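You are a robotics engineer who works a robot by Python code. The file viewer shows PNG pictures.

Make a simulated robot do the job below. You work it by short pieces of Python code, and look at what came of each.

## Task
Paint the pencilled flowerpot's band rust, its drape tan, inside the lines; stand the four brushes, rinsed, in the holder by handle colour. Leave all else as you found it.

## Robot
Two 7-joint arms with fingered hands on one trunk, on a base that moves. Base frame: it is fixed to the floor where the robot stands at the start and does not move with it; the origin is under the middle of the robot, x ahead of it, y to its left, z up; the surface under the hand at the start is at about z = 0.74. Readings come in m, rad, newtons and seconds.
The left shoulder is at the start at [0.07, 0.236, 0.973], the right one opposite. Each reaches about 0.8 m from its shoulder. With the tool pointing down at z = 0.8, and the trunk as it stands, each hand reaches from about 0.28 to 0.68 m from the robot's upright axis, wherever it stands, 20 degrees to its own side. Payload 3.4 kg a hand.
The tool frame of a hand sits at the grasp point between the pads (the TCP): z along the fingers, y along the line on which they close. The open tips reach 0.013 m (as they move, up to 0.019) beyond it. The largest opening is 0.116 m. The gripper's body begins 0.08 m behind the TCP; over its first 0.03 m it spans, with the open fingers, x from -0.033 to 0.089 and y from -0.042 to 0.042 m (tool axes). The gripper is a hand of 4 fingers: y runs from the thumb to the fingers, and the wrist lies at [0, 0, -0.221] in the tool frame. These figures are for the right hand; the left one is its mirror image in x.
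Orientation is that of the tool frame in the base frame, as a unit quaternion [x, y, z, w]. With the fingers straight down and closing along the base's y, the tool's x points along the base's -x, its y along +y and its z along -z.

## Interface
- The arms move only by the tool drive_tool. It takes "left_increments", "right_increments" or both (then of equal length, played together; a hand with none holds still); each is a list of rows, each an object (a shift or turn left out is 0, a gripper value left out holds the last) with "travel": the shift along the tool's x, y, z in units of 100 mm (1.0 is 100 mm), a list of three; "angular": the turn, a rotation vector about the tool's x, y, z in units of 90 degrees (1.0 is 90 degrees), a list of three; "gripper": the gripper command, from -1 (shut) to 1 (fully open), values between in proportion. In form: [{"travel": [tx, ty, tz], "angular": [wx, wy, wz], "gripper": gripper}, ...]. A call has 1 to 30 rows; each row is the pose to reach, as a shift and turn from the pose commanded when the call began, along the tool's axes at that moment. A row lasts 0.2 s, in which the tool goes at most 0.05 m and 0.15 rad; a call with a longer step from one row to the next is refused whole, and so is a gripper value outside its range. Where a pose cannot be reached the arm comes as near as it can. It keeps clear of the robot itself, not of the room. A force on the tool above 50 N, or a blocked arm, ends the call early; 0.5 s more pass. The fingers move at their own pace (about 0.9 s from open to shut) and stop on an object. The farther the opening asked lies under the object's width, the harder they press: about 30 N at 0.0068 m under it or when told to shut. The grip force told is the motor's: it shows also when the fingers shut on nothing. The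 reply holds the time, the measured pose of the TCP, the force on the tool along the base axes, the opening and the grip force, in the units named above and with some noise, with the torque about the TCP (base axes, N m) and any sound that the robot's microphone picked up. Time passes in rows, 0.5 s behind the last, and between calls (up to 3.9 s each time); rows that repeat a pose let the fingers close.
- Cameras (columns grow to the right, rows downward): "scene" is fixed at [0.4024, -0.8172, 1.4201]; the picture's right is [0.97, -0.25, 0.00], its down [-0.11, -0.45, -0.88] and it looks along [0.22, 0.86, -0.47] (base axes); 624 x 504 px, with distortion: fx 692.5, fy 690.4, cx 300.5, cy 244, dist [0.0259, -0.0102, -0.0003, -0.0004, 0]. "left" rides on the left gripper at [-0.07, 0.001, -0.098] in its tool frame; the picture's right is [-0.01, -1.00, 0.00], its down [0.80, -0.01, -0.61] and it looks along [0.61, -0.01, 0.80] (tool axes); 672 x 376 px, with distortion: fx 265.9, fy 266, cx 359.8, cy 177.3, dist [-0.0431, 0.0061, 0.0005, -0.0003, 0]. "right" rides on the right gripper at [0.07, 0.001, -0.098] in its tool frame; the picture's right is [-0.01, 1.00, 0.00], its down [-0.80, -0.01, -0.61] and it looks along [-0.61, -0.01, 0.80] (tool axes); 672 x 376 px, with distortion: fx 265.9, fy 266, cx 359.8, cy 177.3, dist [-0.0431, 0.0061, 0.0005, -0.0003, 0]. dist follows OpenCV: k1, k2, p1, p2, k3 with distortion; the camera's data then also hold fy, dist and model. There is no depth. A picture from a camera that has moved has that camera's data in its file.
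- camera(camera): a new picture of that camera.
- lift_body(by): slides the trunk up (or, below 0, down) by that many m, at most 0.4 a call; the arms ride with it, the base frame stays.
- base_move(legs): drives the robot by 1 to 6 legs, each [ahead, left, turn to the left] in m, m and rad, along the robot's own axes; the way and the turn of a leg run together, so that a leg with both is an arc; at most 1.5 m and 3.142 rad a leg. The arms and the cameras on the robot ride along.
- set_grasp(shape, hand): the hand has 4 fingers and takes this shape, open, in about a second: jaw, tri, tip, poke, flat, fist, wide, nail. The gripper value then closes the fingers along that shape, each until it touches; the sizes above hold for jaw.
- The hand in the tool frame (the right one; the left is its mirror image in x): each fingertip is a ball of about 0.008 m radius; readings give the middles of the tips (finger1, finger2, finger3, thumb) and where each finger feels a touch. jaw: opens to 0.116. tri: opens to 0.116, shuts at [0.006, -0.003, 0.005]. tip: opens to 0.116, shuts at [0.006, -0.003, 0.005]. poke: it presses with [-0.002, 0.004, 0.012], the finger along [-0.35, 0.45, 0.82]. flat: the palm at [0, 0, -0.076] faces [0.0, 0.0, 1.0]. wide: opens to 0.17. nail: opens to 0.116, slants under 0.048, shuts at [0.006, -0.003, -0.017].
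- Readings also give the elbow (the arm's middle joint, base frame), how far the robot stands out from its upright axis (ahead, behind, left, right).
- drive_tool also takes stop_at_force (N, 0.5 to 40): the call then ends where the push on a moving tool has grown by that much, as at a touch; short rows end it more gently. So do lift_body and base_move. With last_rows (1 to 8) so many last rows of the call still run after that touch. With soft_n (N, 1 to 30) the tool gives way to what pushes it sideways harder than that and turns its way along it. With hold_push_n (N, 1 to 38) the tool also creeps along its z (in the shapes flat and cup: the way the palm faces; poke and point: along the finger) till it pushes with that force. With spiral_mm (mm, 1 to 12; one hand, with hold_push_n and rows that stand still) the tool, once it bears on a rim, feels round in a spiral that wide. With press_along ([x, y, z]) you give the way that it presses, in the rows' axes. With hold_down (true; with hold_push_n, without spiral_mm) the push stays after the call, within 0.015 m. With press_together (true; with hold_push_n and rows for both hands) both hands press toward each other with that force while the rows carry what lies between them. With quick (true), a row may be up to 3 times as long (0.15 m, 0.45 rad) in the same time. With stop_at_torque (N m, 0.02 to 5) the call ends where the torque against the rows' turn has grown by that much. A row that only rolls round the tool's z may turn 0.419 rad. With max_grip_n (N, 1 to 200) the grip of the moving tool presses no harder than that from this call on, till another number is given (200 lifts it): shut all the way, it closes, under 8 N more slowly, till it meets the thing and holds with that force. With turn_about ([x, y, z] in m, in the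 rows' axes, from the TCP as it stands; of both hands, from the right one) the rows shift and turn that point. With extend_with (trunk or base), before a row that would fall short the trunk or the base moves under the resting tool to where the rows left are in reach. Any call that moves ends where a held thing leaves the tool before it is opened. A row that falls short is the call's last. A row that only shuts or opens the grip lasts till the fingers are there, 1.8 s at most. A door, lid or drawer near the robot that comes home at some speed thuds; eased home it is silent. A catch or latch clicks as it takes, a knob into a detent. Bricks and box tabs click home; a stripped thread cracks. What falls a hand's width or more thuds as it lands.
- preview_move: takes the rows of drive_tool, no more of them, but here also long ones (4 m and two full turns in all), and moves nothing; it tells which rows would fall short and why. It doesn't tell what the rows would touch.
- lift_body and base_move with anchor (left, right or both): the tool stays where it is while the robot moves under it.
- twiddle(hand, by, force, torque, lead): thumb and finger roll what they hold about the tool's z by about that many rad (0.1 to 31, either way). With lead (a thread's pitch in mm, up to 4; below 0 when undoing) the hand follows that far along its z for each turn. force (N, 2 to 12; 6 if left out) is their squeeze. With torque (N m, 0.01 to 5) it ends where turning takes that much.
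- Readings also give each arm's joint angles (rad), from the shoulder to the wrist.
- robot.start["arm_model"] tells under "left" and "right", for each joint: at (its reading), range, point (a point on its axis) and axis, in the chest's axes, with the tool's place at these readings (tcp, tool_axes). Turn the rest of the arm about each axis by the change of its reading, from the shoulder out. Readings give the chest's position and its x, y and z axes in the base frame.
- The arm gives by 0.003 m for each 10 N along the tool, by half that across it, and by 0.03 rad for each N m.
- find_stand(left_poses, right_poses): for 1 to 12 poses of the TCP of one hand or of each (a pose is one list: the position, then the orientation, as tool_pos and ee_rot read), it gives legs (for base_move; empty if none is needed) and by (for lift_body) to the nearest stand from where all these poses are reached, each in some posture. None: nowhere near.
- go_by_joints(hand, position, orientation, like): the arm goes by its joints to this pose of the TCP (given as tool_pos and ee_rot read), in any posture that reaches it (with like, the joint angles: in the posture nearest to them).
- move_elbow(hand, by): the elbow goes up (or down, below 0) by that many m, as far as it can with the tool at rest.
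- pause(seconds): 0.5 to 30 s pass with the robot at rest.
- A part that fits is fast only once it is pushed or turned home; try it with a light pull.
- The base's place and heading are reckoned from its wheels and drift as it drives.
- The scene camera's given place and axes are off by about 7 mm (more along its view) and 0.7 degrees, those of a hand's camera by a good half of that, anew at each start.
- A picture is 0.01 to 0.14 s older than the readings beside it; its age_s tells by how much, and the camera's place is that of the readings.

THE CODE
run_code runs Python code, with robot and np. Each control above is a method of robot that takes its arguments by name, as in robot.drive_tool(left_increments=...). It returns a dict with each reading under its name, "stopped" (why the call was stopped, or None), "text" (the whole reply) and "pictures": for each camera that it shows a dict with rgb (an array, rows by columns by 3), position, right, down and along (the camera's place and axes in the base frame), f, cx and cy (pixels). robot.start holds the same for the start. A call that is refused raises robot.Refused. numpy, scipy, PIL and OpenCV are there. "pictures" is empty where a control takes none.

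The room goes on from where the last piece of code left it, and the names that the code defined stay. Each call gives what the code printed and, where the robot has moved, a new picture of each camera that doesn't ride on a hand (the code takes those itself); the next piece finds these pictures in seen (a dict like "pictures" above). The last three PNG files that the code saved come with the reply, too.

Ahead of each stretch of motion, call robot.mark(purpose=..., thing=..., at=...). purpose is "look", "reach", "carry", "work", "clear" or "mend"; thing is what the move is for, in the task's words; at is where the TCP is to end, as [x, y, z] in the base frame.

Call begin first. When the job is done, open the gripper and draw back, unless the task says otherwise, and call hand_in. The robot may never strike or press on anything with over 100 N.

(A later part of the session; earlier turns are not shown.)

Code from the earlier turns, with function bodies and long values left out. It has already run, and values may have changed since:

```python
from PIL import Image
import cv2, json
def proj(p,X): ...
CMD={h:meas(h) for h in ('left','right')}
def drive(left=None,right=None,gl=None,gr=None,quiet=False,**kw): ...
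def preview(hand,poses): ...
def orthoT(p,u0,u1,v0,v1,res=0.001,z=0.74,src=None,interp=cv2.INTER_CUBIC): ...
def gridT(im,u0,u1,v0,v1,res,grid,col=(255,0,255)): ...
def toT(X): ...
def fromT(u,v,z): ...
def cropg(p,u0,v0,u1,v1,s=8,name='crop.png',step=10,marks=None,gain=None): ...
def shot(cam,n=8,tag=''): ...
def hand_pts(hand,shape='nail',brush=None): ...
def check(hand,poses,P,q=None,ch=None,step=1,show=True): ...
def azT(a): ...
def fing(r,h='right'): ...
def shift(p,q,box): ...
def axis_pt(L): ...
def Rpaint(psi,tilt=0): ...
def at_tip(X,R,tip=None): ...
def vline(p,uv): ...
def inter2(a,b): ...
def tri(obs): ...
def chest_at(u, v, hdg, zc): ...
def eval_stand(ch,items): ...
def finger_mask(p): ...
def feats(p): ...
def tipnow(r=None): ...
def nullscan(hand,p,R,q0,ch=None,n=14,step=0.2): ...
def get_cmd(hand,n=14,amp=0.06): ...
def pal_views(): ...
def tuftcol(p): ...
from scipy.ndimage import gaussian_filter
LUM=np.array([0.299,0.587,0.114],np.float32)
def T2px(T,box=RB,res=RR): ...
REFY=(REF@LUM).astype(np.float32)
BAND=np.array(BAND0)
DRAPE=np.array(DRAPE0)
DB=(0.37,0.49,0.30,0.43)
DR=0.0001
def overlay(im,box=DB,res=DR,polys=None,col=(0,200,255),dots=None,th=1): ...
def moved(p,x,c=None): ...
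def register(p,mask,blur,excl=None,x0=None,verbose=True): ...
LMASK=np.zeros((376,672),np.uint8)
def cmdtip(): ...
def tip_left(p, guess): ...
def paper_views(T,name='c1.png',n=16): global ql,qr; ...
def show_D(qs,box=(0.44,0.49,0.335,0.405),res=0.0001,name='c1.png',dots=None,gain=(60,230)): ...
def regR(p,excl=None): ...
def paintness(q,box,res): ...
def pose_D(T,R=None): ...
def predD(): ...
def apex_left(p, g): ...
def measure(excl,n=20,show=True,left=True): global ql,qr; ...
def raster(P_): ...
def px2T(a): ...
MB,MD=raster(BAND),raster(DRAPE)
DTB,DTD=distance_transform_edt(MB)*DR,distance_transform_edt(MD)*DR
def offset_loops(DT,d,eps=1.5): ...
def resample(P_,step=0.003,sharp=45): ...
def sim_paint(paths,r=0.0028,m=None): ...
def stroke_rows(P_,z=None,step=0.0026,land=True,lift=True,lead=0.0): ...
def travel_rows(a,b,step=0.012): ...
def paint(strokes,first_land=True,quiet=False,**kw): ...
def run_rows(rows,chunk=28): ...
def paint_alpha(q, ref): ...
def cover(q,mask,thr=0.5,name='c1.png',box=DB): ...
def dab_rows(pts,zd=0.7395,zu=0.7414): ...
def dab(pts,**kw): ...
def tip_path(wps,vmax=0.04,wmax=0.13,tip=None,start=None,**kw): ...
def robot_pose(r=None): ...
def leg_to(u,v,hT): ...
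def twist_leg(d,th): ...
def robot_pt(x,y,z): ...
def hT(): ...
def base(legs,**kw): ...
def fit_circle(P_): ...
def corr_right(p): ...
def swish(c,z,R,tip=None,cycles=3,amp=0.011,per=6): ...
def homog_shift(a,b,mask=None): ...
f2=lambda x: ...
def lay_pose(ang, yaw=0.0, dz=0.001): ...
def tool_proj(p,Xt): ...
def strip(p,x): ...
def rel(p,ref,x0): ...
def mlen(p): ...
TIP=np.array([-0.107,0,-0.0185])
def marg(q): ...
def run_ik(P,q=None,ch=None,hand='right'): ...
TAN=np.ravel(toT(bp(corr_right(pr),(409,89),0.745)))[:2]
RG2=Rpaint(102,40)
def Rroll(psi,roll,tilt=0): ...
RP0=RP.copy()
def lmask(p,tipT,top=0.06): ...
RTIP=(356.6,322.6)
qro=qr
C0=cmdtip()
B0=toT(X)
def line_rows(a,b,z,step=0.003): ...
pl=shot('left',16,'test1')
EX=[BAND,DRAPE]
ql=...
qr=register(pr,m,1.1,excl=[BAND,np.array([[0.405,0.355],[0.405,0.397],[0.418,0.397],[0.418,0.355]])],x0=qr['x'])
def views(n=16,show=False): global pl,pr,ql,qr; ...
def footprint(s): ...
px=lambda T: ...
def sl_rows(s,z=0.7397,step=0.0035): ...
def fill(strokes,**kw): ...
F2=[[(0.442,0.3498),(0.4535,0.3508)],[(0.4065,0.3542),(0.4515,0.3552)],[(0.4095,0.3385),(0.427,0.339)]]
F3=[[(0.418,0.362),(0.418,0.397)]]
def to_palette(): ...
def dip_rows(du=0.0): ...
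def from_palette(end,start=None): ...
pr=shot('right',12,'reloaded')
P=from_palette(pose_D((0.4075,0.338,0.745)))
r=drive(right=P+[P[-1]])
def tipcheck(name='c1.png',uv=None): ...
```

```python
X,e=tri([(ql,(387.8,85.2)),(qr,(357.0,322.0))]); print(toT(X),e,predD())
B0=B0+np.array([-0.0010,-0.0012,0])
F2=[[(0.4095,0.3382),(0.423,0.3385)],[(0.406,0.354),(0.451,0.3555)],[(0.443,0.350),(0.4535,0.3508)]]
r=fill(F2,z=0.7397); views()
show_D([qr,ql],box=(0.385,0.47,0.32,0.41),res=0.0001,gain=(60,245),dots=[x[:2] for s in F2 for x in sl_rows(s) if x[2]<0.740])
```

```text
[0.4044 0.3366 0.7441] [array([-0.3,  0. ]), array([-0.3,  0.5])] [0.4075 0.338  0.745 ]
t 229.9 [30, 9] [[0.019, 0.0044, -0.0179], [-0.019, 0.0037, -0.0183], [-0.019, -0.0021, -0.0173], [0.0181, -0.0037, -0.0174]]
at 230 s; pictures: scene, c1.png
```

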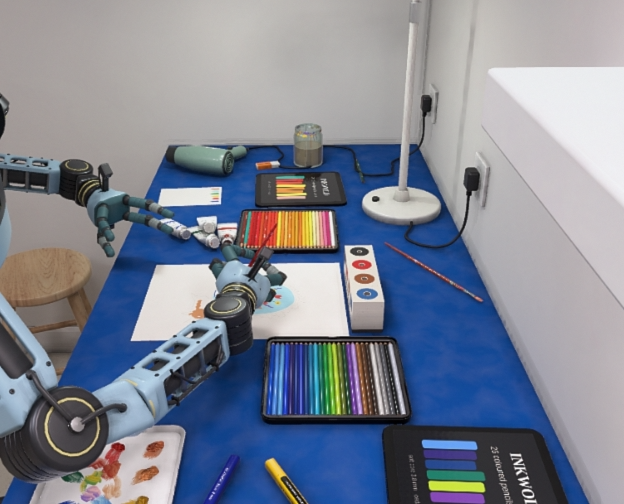

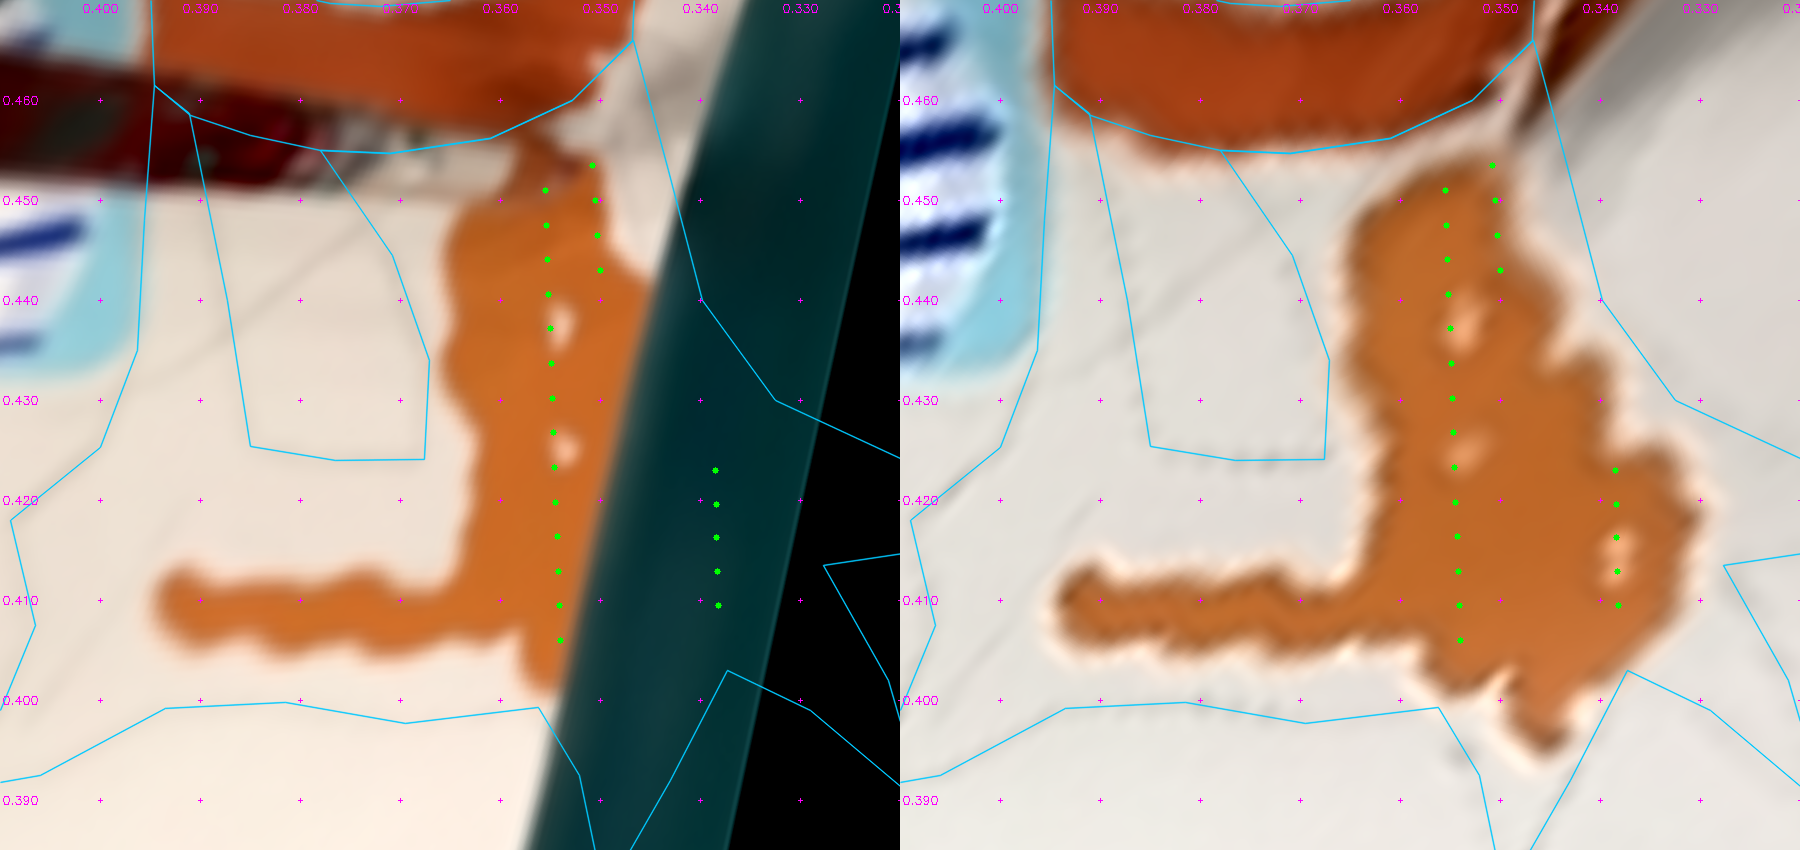

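```python
B0=B0+np.array([0.0003,0.0014,0])
F3=[[(0.4175,0.362),(0.4175,0.396)],[(0.406,0.3945),(0.431,0.3915)],[(0.405,0.400),(0.4165,0.4003)]]
r=fill(F3,z=0.7397); views()
show_D([qr,ql],box=(0.385,0.47,0.35,0.425),res=0.0001,gain=(60,245),dots=[x[:2] for s in F3 for x in sl_rows(s) if x[2]<0.740])
```

```text
t 238.8 [18, 23] [[0.0192, 0.0041, -0.0184], [-0.019, 0.0043, -0.0181], [-0.0191, -0.0029, -0.0178], [0.018, -0.0025, -0.0173]]
at 239 s; pictures: scene, c1.png
```

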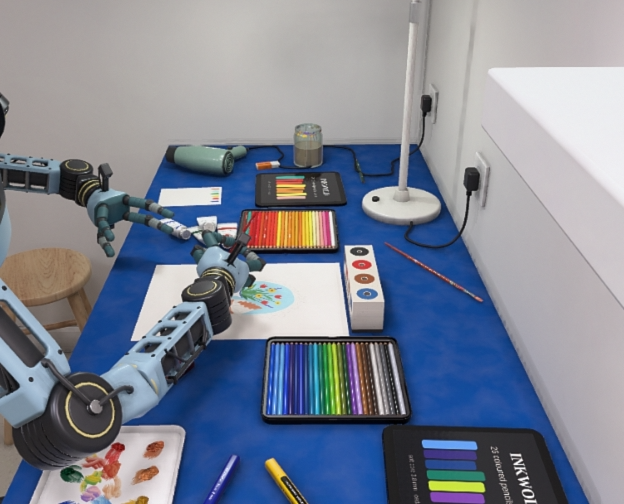

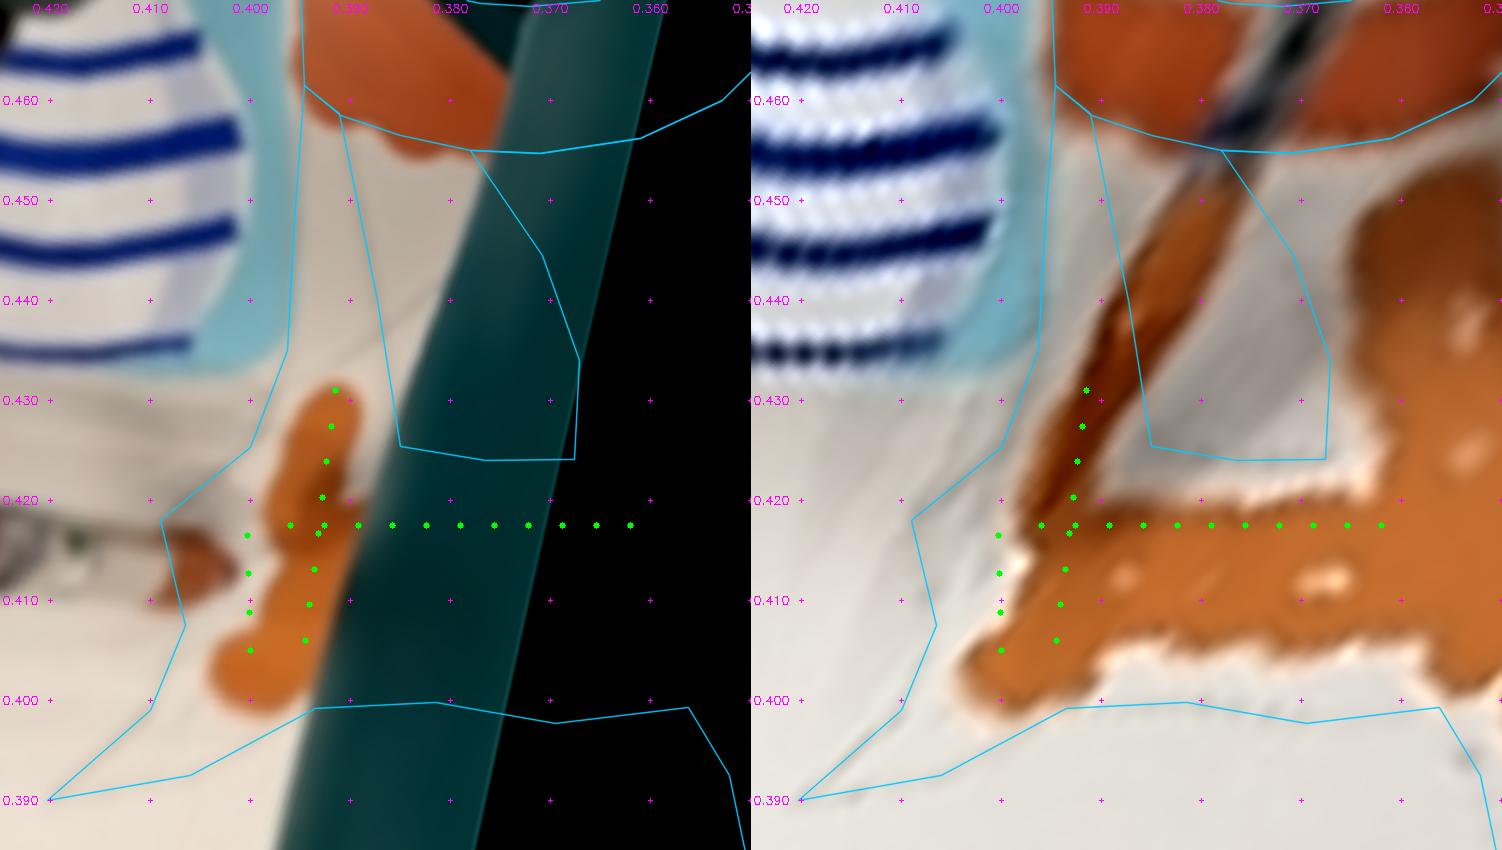

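```python
def reload(du=0.0):
    P=to_palette(); t=preview('right',P)
    assert t.startswith('every row'),t
    robot.mark(purpose='work',thing='reload the red brush with tan paint',at=[float(x) for x in P[-1][0]])
    r=drive(right=P+dip_rows(du),quiet=True); print(r['time'],r['stopped'],r.get('right_touch')); return r
def clear_view(n=32):
    global ql,pl
    pl=shot('left',n,'clear view'); ql=register(pl,LMASK,0,excl=EX,x0=ql['x']); return ql
r=reload(); qc=clear_view(); pr=shot('right',8,'reloaded'); cropg(pr,300,265,410,345,s=6,name='c2.png')
show_D([qc],box=(0.37,0.49,0.30,0.43),res=0.0001,gain=(60,245))
```

```text
245.0 None [[0.0185, 0.0042, -0.0177], [-0.0194, 0.0039, -0.0178], [-0.0184, -0.0023, -0.0179], [0.0179, -0.0029, -0.0182]]
reg [-3.78  9.2  -0.05 -0.97  0.04 -4.97] ncc 0.982 n 8521
at 245 s; pictures: scene, c2.png, c1.png
```

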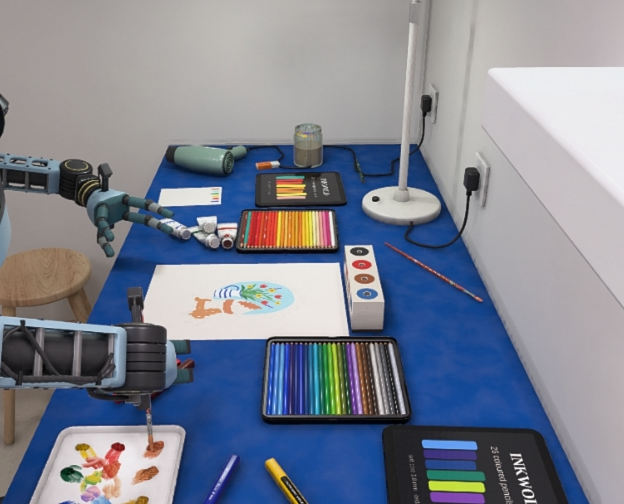

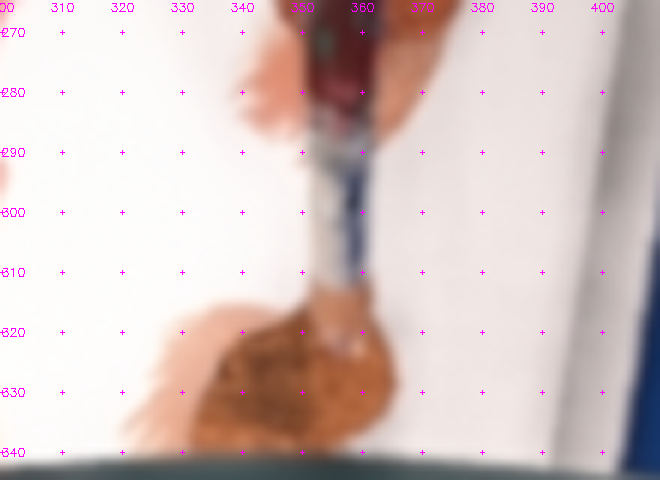

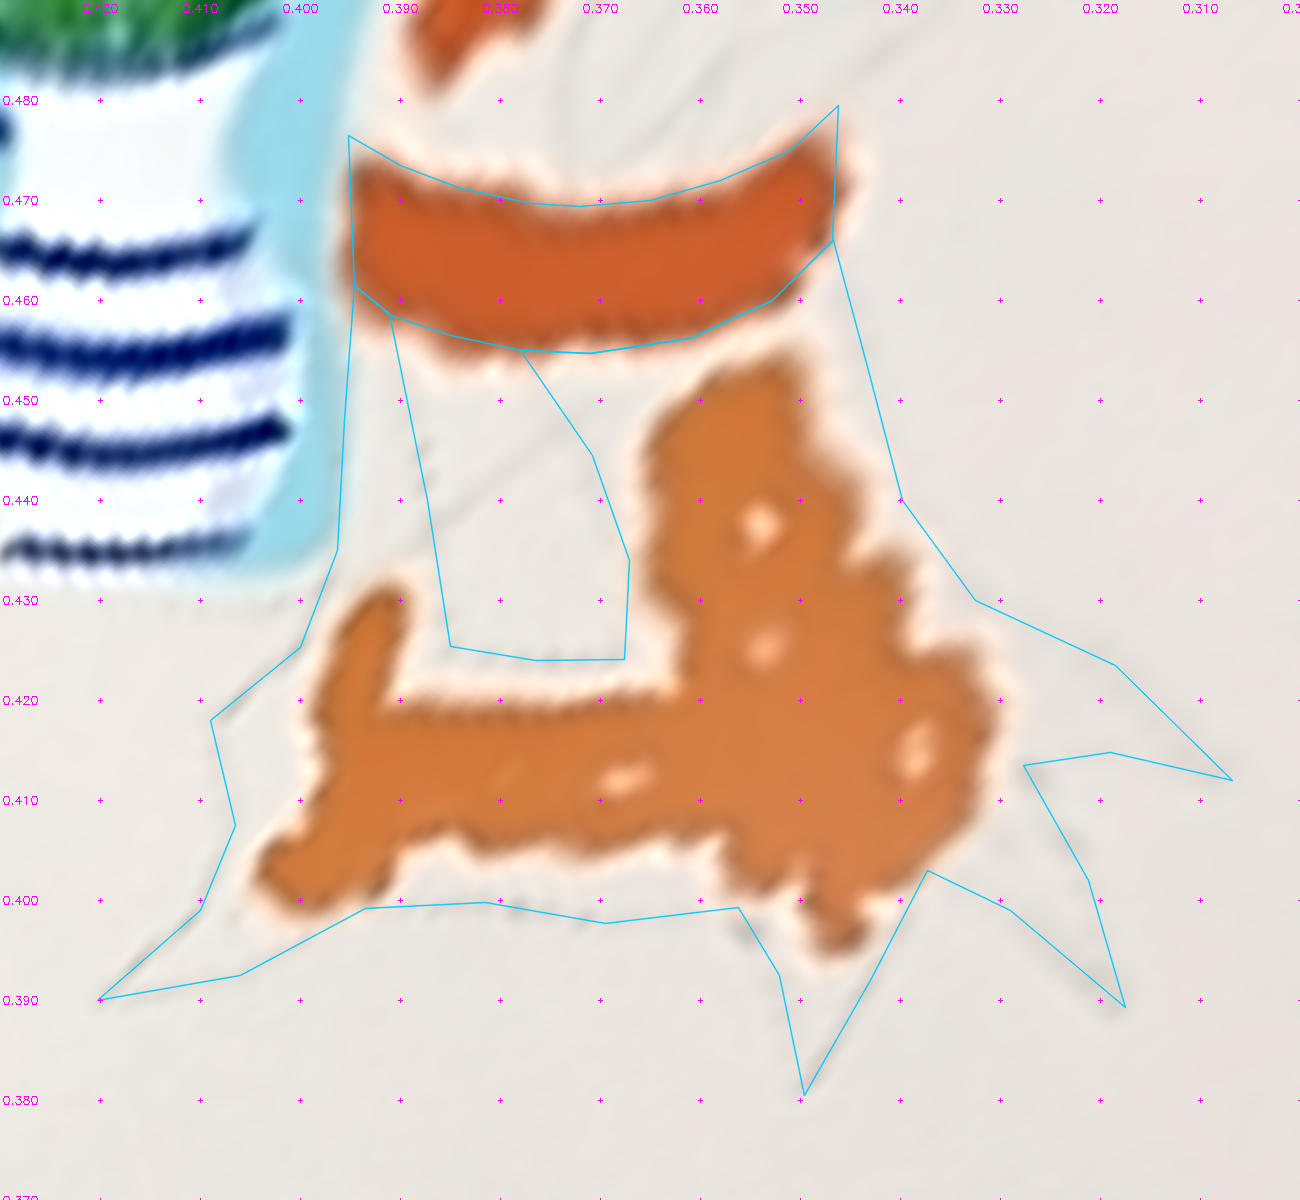

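```python
print(DB,DR,MD.shape)
def paint_mask(q,thr=0.5):
    o=orthoT(q,*DB,res=DR,src=np.ascontiguousarray(q['rgbf'])).astype(np.float32)
    b=o[...,2]; bg=np.percentile(b[(DTD==0)&(DTB==0)],70); fg=np.percentile(b[MD],10)
    return np.clip((bg-b)/(bg-fg),0,1),o
al,o=paint_mask(qc); PM=(al>0.5)&(cv2.dilate(MD.astype(np.uint8),np.ones((31,31),np.uint8))>0)&~MB
print('painted',(PM&MD).sum()/MD.sum())
def excl_from(PM):
    cs,_=cv2.findContours(cv2.dilate(PM.astype(np.uint8),np.ones((11,11),np.uint8)),cv2.RETR_EXTERNAL,cv2.CHAIN_APPROX_SIMPLE)
    return [BAND]+[px2T(c[:,0,:].astype(float)) for c in cs if len(c)>3]
EX=excl_from(PM); qc=register(pl,LMASK,0,excl=EX,x0=ql['x']); ql=qc
show_D([qc],box=(0.37,0.49,0.30,0.43),res=0.0001,gain=(190,245))
```

```text
(0.37, 0.49, 0.3, 0.43) 0.0001 (1200, 1300)
painted 0.5140991089668805
reg [-3.74  9.17 -0.11 -0.54 -0.25 -5.  ] ncc 0.979 n 9378
at 245 s; pictures: c1.png
```

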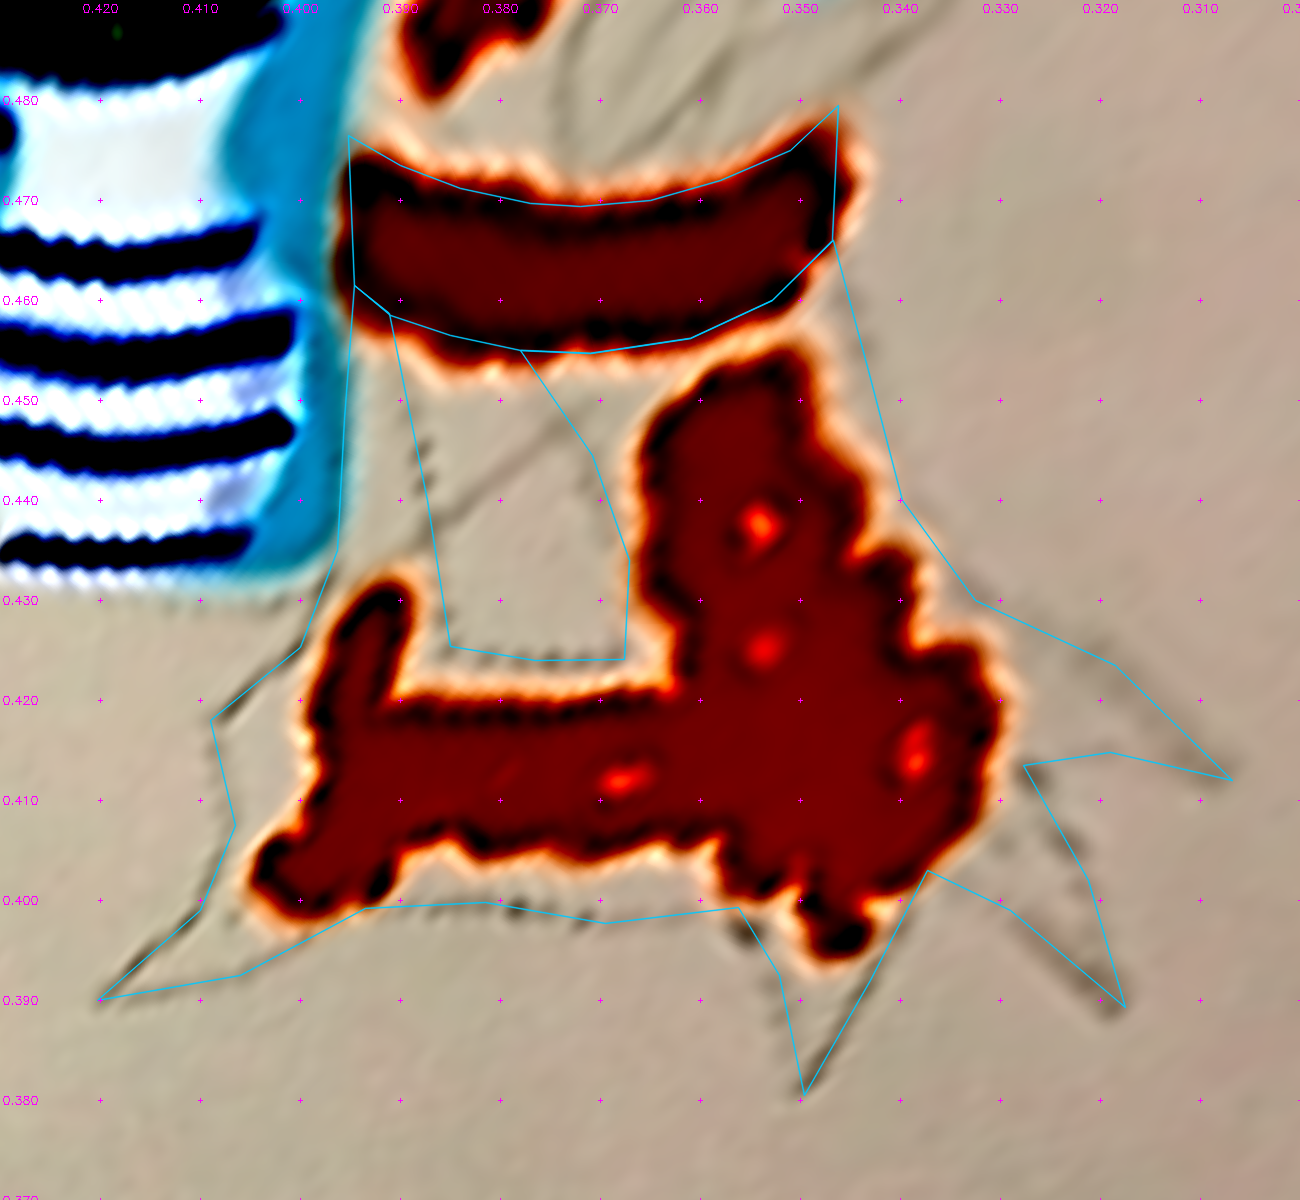

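```python
from scipy.signal import fftconvolve
def disc(r): n=int(np.ceil(r/DR)); y,x=np.mgrid[-n:n+1,-n:n+1]; return (x*x+y*y<=(r/DR)**2).astype(np.float32)
def ij(T): return int(round((DB[1]-T[0])/DR)),int(round((DB[3]-T[1])/DR))
def stamp(M,T,r):
    M=M.astype(np.uint8); i,j=ij(T); cv2.circle(M,(j,i),int(round(r/DR)),1,-1); return M>0
def gain_at(M,T,r=0.0022): return (stamp(np.zeros_like(M),T,r)&MD&~M).sum()*DR*DR*1e6
def plan_rim(PM,d=0.00215,pitch=0.0033,minnew=2.0):
    pts=[]
    loops=offset_loops(DTD,d,eps=2.0)
    for L in loops:
        L=np.vstack([L,L[:1]]); P_=resample(L,pitch,sharp=50); keep=[P_[0]]
        for x in P_[1:]:
            if np.linalg.norm(x-keep[-1])>0.001: keep.append(x)
        pts+=keep
    out=[]; M=PM.copy()
    for x in pts:
        if gain_at(M,x)>=minnew: out.append(x); M=stamp(M,x,0.0022)
    return np.array(out),M
def plan_greedy(M,dmin=0.0021,minnew=2.0,r=0.0021,mask=None):
    out=[]; K=disc(r); ok=DTD>=dmin; M=M.copy(); mask=MD if mask is None else mask
    while True:
        g=fftconvolve((mask&~M).astype(np.float32),K,'same')*DR*DR*1e6; g2=g+gaussian_filter(g,8)*0.2; g2[~ok]=0
        i,j=np.unravel_index(g2.argmax(),g.shape)
        if g[i,j]<minnew: break
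        x=px2T((j,i)); out.append(x); M=stamp(M,x,r)
    return np.array(out).reshape(-1,2),M
al,o=paint_mask(qc); PM=(al>0.55)&(cv2.dilate(MD.astype(np.uint8),np.ones((31,31),np.uint8))>0)&~MB
rim,M1=plan_rim(PM); inner,M2_=plan_greedy(M1,minnew=3.0)
print(len(rim),(M1&MD).sum()/MD.sum(),len(inner),(M2_&MD).sum()/MD.sum())
def show_plan(q,sets,name='c1.png'):
    o=np.clip(orthoT(q,*DB,res=DR,src=np.ascontiguousarray(q['rgbf'])),0,255).astype(np.uint8); o=np.ascontiguousarray(o)
    for pts,col in sets:
        for k,x in enumerate(pts):
            i,j=ij(x); cv2.circle(o,(j,i),22,col,1); cv2.putText(o,str(k),(j-10,i+4),0,0.4,col,1)
    Image.fromarray(gridT(overlay(o,DB,DR),*DB,DR,0.01)).save(name)
show_plan(qc,[(rim,(0,90,0)),(inner,(0,0,200))])
```

```text
126 0.8645517578672264 47 0.9590017779906159
at 245 s; pictures: c1.png
```

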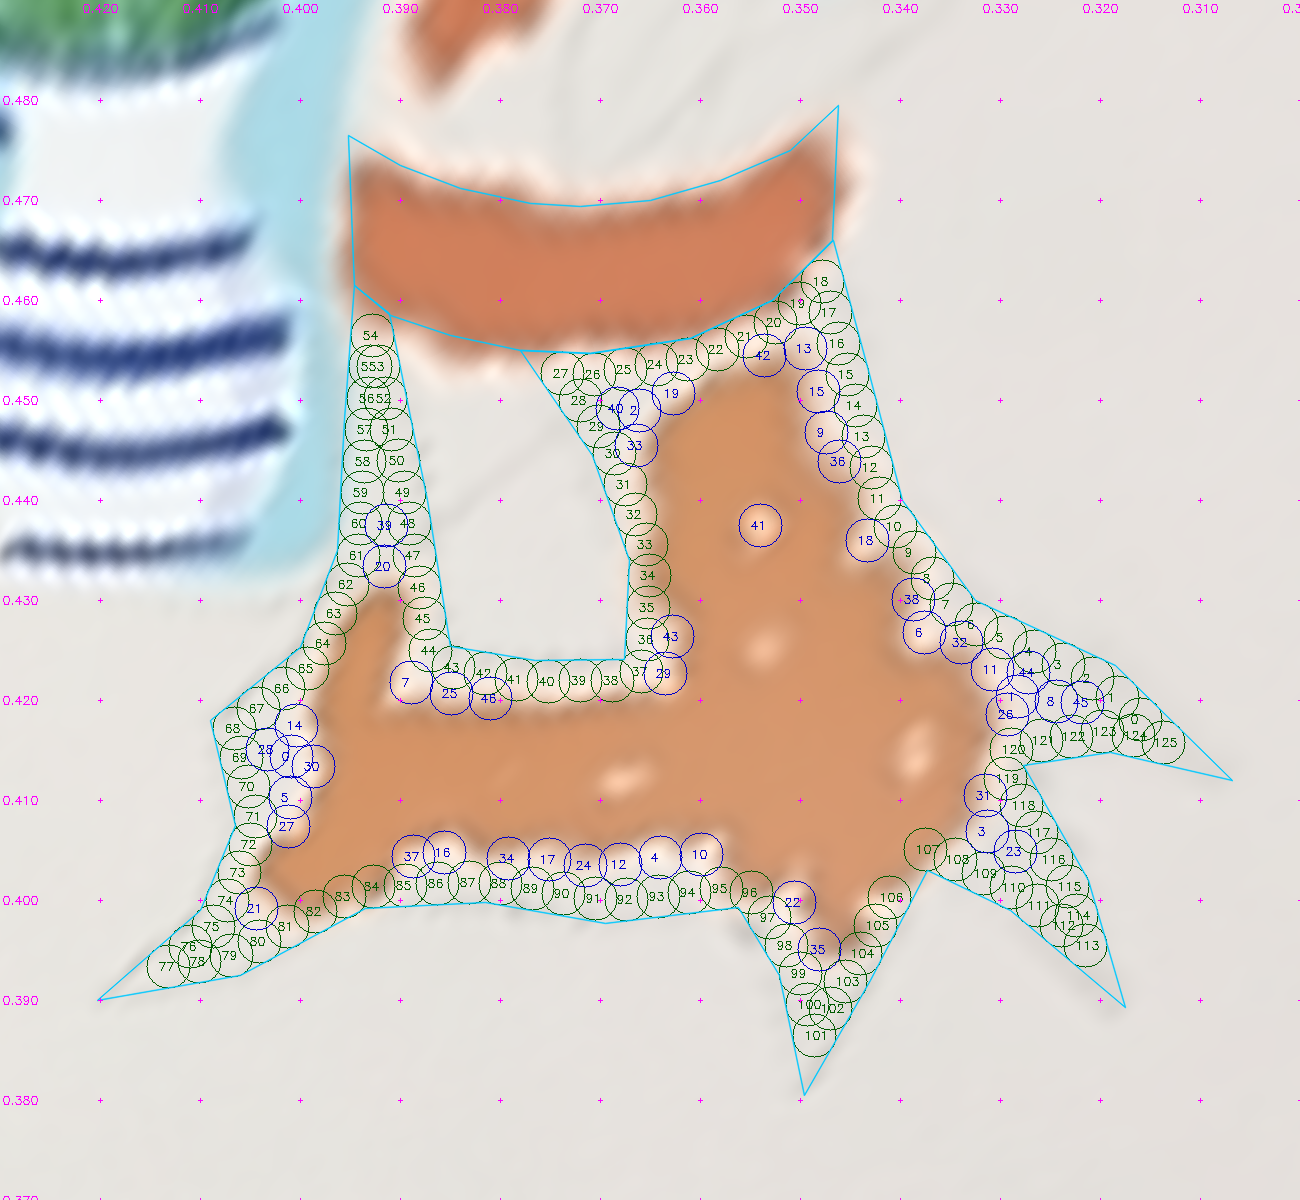

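```python
REFY0=REFY.copy(); RB=(0.36,0.562,0.285,0.475); RR=0.00025
def update_ref(q):
    global REFY,EX
    o=orthoT(q,*RB,res=RR,src=np.ascontiguousarray(q['rgbf'])).astype(np.float32); b=o[...,2]
    reg=np.zeros(REFY0.shape,np.uint8)
    for P_ in (BAND,DRAPE): cv2.fillPoly(reg,[T2px(P_).astype(np.int32)],1)
    regd=cv2.dilate(reg,np.ones((13,13),np.uint8))>0
    bg=np.percentile(b[regd],95); red=(o[...,0]-o[...,2])>15
    m=((b<0.5*(bg*0.97+np.percentile(b[regd],10)))&regd&red).astype(np.float32); m=gaussian_filter(m,0.8)
    bandm=np.zeros_like(reg); cv2.fillPoly(bandm,[T2px(BAND).astype(np.int32)],1); k=np.where(cv2.dilate(bandm,np.ones((7,7),np.uint8))>0,0.60,0.67)
    paper=cv2.medianBlur(np.clip(REFY0,0,255).astype(np.uint8),21).astype(np.float32)
    REFY=(REFY0*(1-m)+paper*k*m).astype(np.float32); EX=[]
update_ref(qc); Image.fromarray(np.clip(REFY,0,255).astype(np.uint8)).save('c2.png')
CS,BS=C0.copy(),B0.copy()
RP=RP0; C0=np.array([0.42,0.348,0.7475]); B0=C0+np.array([0.0035,0.0055,0.0015])
P=from_palette(pose_D((0.4195,0.329,0.7455))); print(len(P),preview('right',P)[:30]); q=check('right',P,hand_pts('right',brush=(-0.107,0.092,-0.018)),show=False)
robot.mark(purpose='work',thing='paint the drape tan along its lines',at=[float(x) for x in P[-1][0]])
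r=drive(right=P+[pose_D((0.4195,0.329,0.7435))]*2); qr['x']=qro['x']+np.array([0.001,-0.002,0,0,0,0]); views(show=True); tipcheck()
```

```text
11 every row is in reach
right fi
worst {'table': 0.0, 'cup': 0.252, 'sharp': 0.301, 'holder': 0.191, 'wall': 0.416}
t 248.4 stopped None
  right [0.4908 0.2291 0.8492] dp mm [ 1.8 -0.5  0.2] drot [ 0.001  0.003 -0.006] F [0.2, 0.2, 0.4] w 0.0032 gf 6.7 q [0.138, 0.63, -0.799, 1.991, 2.014, -0.339, 0.096]
reg [-3.84  9.51 -0.01 -0.89  2.31 -5.36] ncc 0.976 n 10433
reg [ 4.74  4.96  2.85  0.34 -6.5   5.66] ncc 0.873 n 14493
pred [0.4195 0.329  0.7435] left px [382.1096  78.5458]
left origin [362  53] right px [356.9451 323.4586]
at 248 s; pictures: scene, c2.png, c1.png
```

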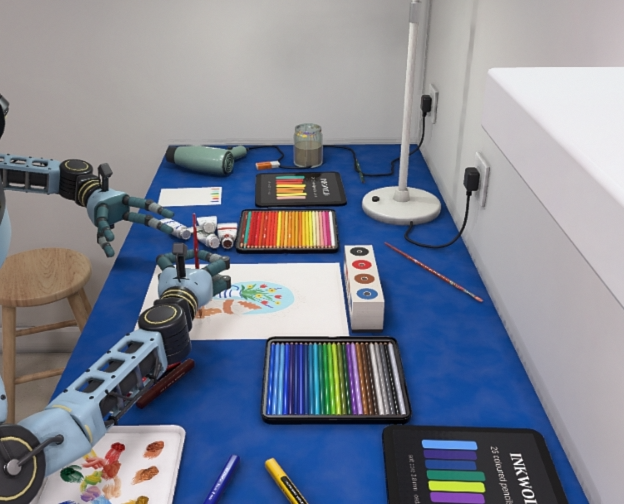

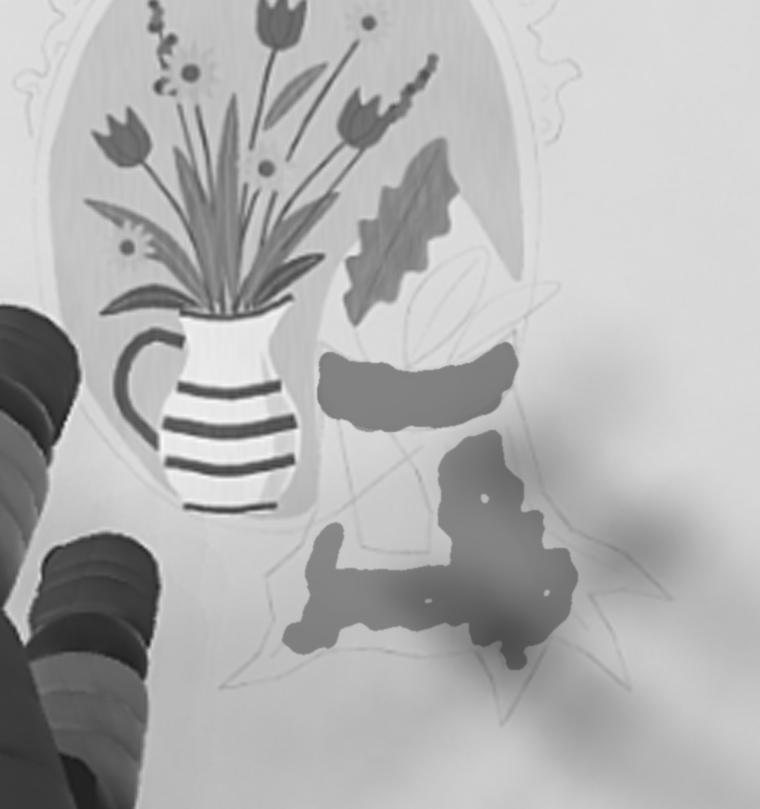

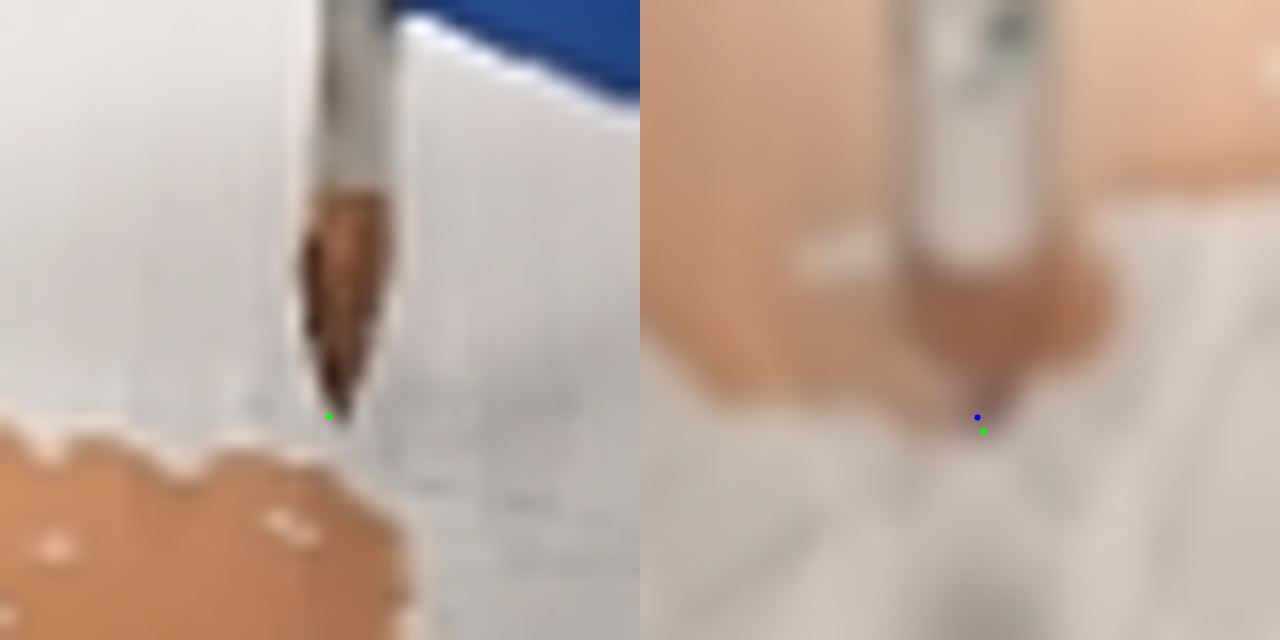

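```python
RTIP=(357.0,324.5)
uv,w=apex_left(pl,(382.9,79.0)); print(uv,w)
X,e=tri([(ql,(382.9,79.6)),(qr,RTIP)]); print(toT(X),e,np.linalg.norm(X-qr['position']))
C0=cmdtip(); B0=toT(X)
D1=[(0.4200,0.3215),(0.4200,0.3275)]
r=dab(D1); views()
show_D([qr,ql],box=(0.405,0.435,0.31,0.345),res=0.00004,gain=(60,245),dots=D1)
```

```text
[383.4446  81.0022] [2.56 2.34 2.02 1.81 1.59 1.3  0.78 0.23 0.06 0.17 0.82]
[0.4191 0.3286 0.7423] [array([-0.4, -0.1]), array([-0.6,  0.6])] 0.1944416230690626
at 251 s; pictures: scene, c1.png
```

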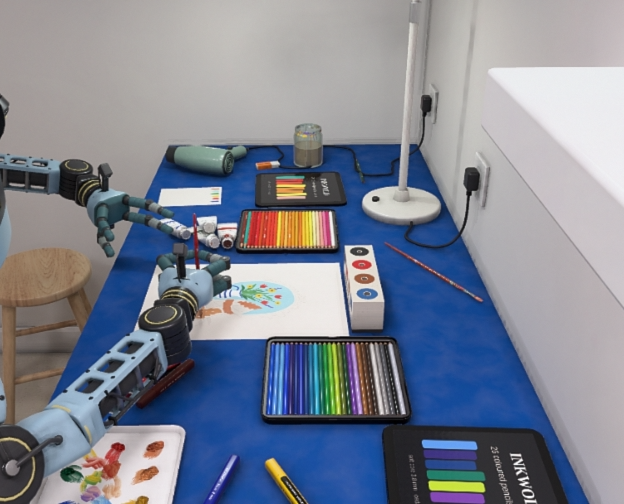

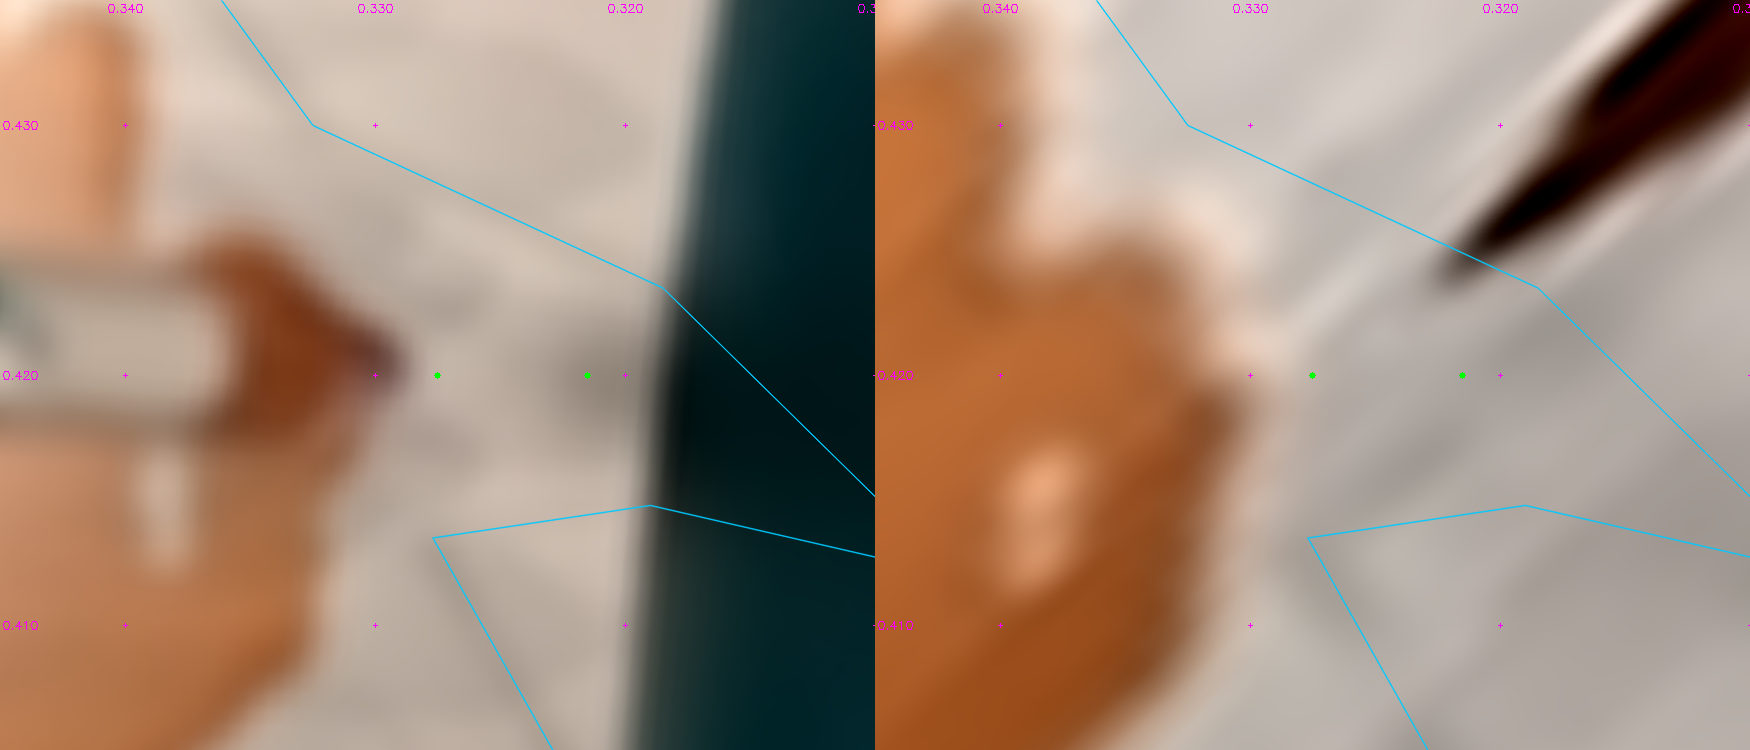

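```python
tipcheck('c2.png')
def apex2(p,g,n=6):
    # apex of the upright tuft from its silhouette width, row by row
    f=p['rgbf']@LUM; u0,v0=int(round(g[0])),int(round(g[1])); rows=np.arange(v0-7,v0+3); cols=np.arange(u0-5,u0+6)
    a=f[np.ix_(rows,cols)]; bgv=np.median(np.c_[a[:,:2],a[:,-2:]],axis=1,keepdims=True); d=np.clip(1-a/bgv-0.05,0,1); return rows,np.round(d.sum(1),2),np.round((d*cols).sum(1)/(d.sum(1)+1e-6),2)
print(apex2(pl,np.ravel(proj(ql,fromT(*predD())))))
```

```text
pred [0.42   0.3275 0.7425] left px [382.5741  78.6709]
left origin [362  53] right px [356.4608 324.0905]
(array([72, 73, 74, 75, 76, 77, 78, 79, 80, 81]), array([2.28, 2.34, 2.01, 1.38, 1.15, 0.66, 0.11, 0.01, 0.06, 0.  ], dtype=float32), array([383.36, 383.33, 383.2 , 383.22, 383.33, 383.35, 383.67, 386.34, 386.7 , 377.64]))
at 251 s; pictures: c2.png
```

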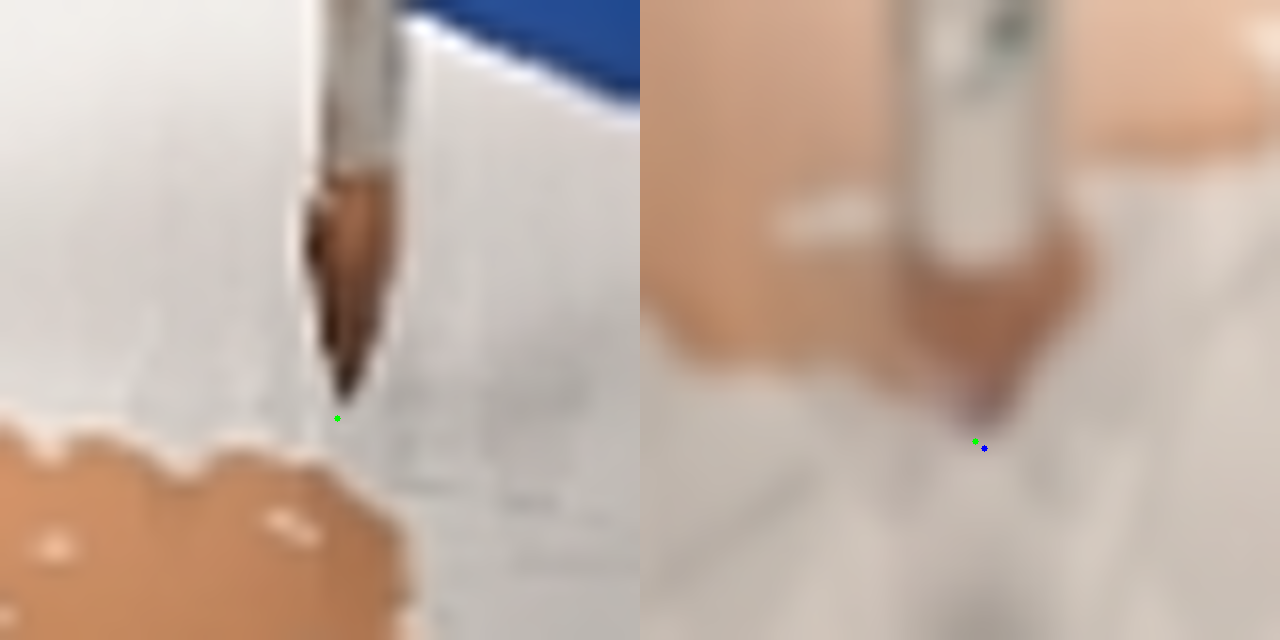

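```python
X,e=tri([(ql,(383.35,78.2)),(qr,RTIP)]); print(toT(X),e)
C0=cmdtip(); B0=np.array([0.4200,0.3272,toT(X)[2]])
x=(0.4200,0.3272)
r=run_rows([np.r_[x,0.7414],np.r_[x,0.7400]]+[np.r_[x,0.7394]]*4); fing(r); views(); tipcheck('c2.png')
```

```text
[0.42   0.3267 0.743 ] [array([-0.3, -0.1]), array([-0.5,  0.4])]
  w 0.0032 gf 7.0 meanF [0.29, -0.08, 0.75] 
  tips [[0.0187, 0.0095, -0.0178], [-0.0189, 0.0089, -0.0178], [-0.0188, -0.0087, -0.0179], [0.0198, -0.0094, -0.0175]] 
  touch [[0.0189, 0.0037, -0.0188], [-0.0192, 0.0035, -0.0183], [-0.0186, -0.0023, -0.0184], [0.018, -0.0037, -0.0183]]
pred [0.42   0.3272 0.7394] left px [382.4747  80.8991]
left origin [362  55] right px [356.9495 324.1619]
at 253 s; pictures: scene, c2.png
```

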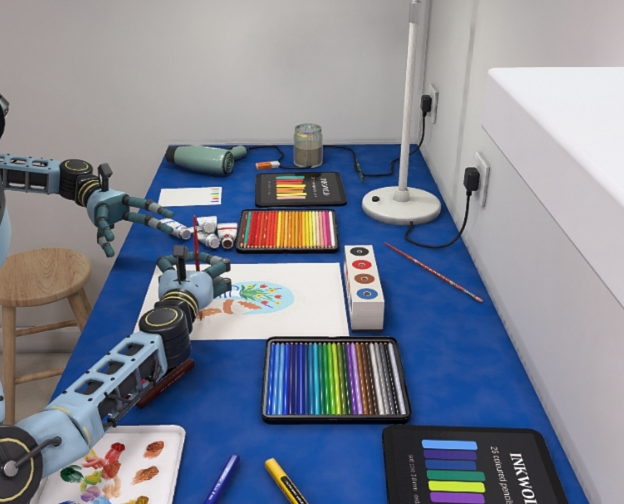

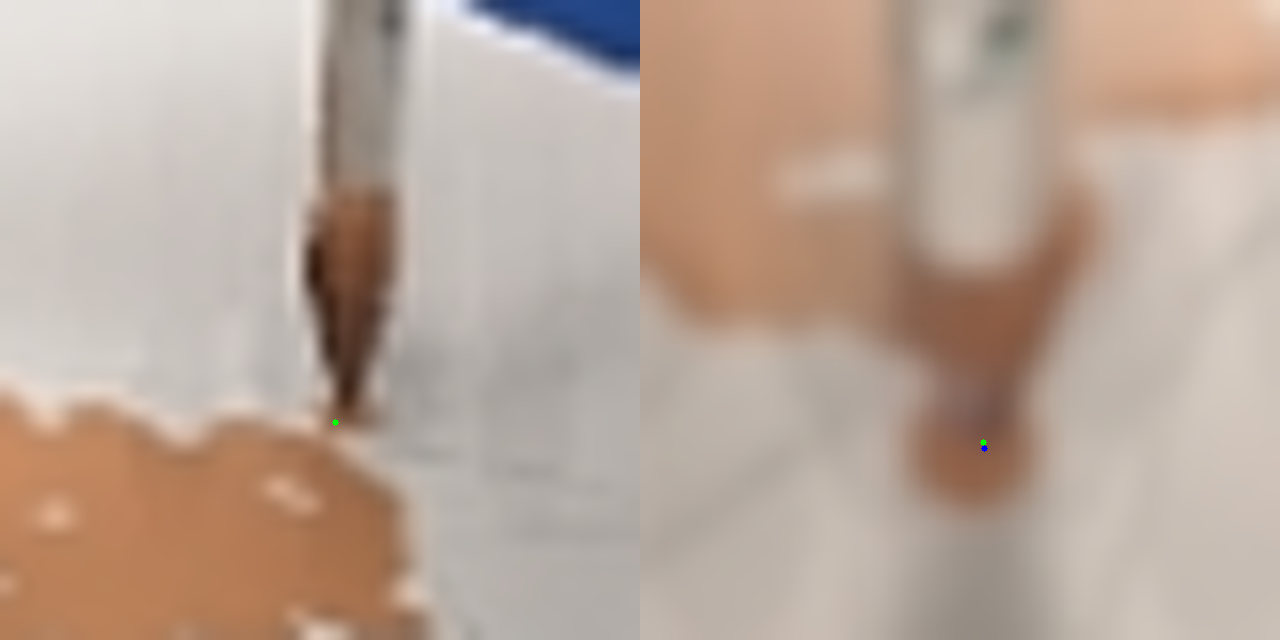

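```python
B0=B0+np.array([-0.0004,-0.0004,0]); ZD=0.7393
def spike(apex,near,d=0.00145):
    a=np.array(apex); b=np.array(near)
    for t in np.linspace(0,1,200):
        x=a+(b-a)*t
        if DTD[ij(x)]>=d: return x
SP={125:spike((0.412,0.3068),rim[125]),113:spike((0.3893,0.3175),rim[113]),101:spike((0.3805,0.3496),rim[101]),77:spike((0.390,0.4203),rim[77])}
print(SP)
DONE=[np.array([0.4196,0.3268])]
def dabs(pts,zd=None,zu=0.7414):
    zd=ZD if zd is None else zd
    if predD()[2]<0.741: run_rows([np.r_[predD()[:2],0.7416]])
    r=dab([np.array(x) for x in pts],zd=zd,zu=zu); DONE.extend([np.array(x) for x in pts]); print('t',r['time'],'n',len(pts),'touch z',[t[2] if t else None for t in r['right_touch']]); return r
A=[rim[121],rim[122],rim[123],rim[124],rim[125],SP[125],rim[0],rim[1],rim[2],(0.4200,0.3228),rim[3],rim[4],rim[5],(0.4232,0.3285),rim[6],rim[7]]
r=dabs(A); views()
show_D([qr,ql],box=(0.405,0.44,0.303,0.345),res=0.00005,gain=(60,245),dots=A)
```

```text
{125: array([0.4145, 0.3114]), 113: array([0.3935, 0.3202]), 101: array([0.3844, 0.349 ]), 77: array([0.3923, 0.4155])}
t 271.3 n 16 touch z [-0.0186, -0.0184, -0.0179, -0.0184]
at 271 s; pictures: scene, c1.png
```

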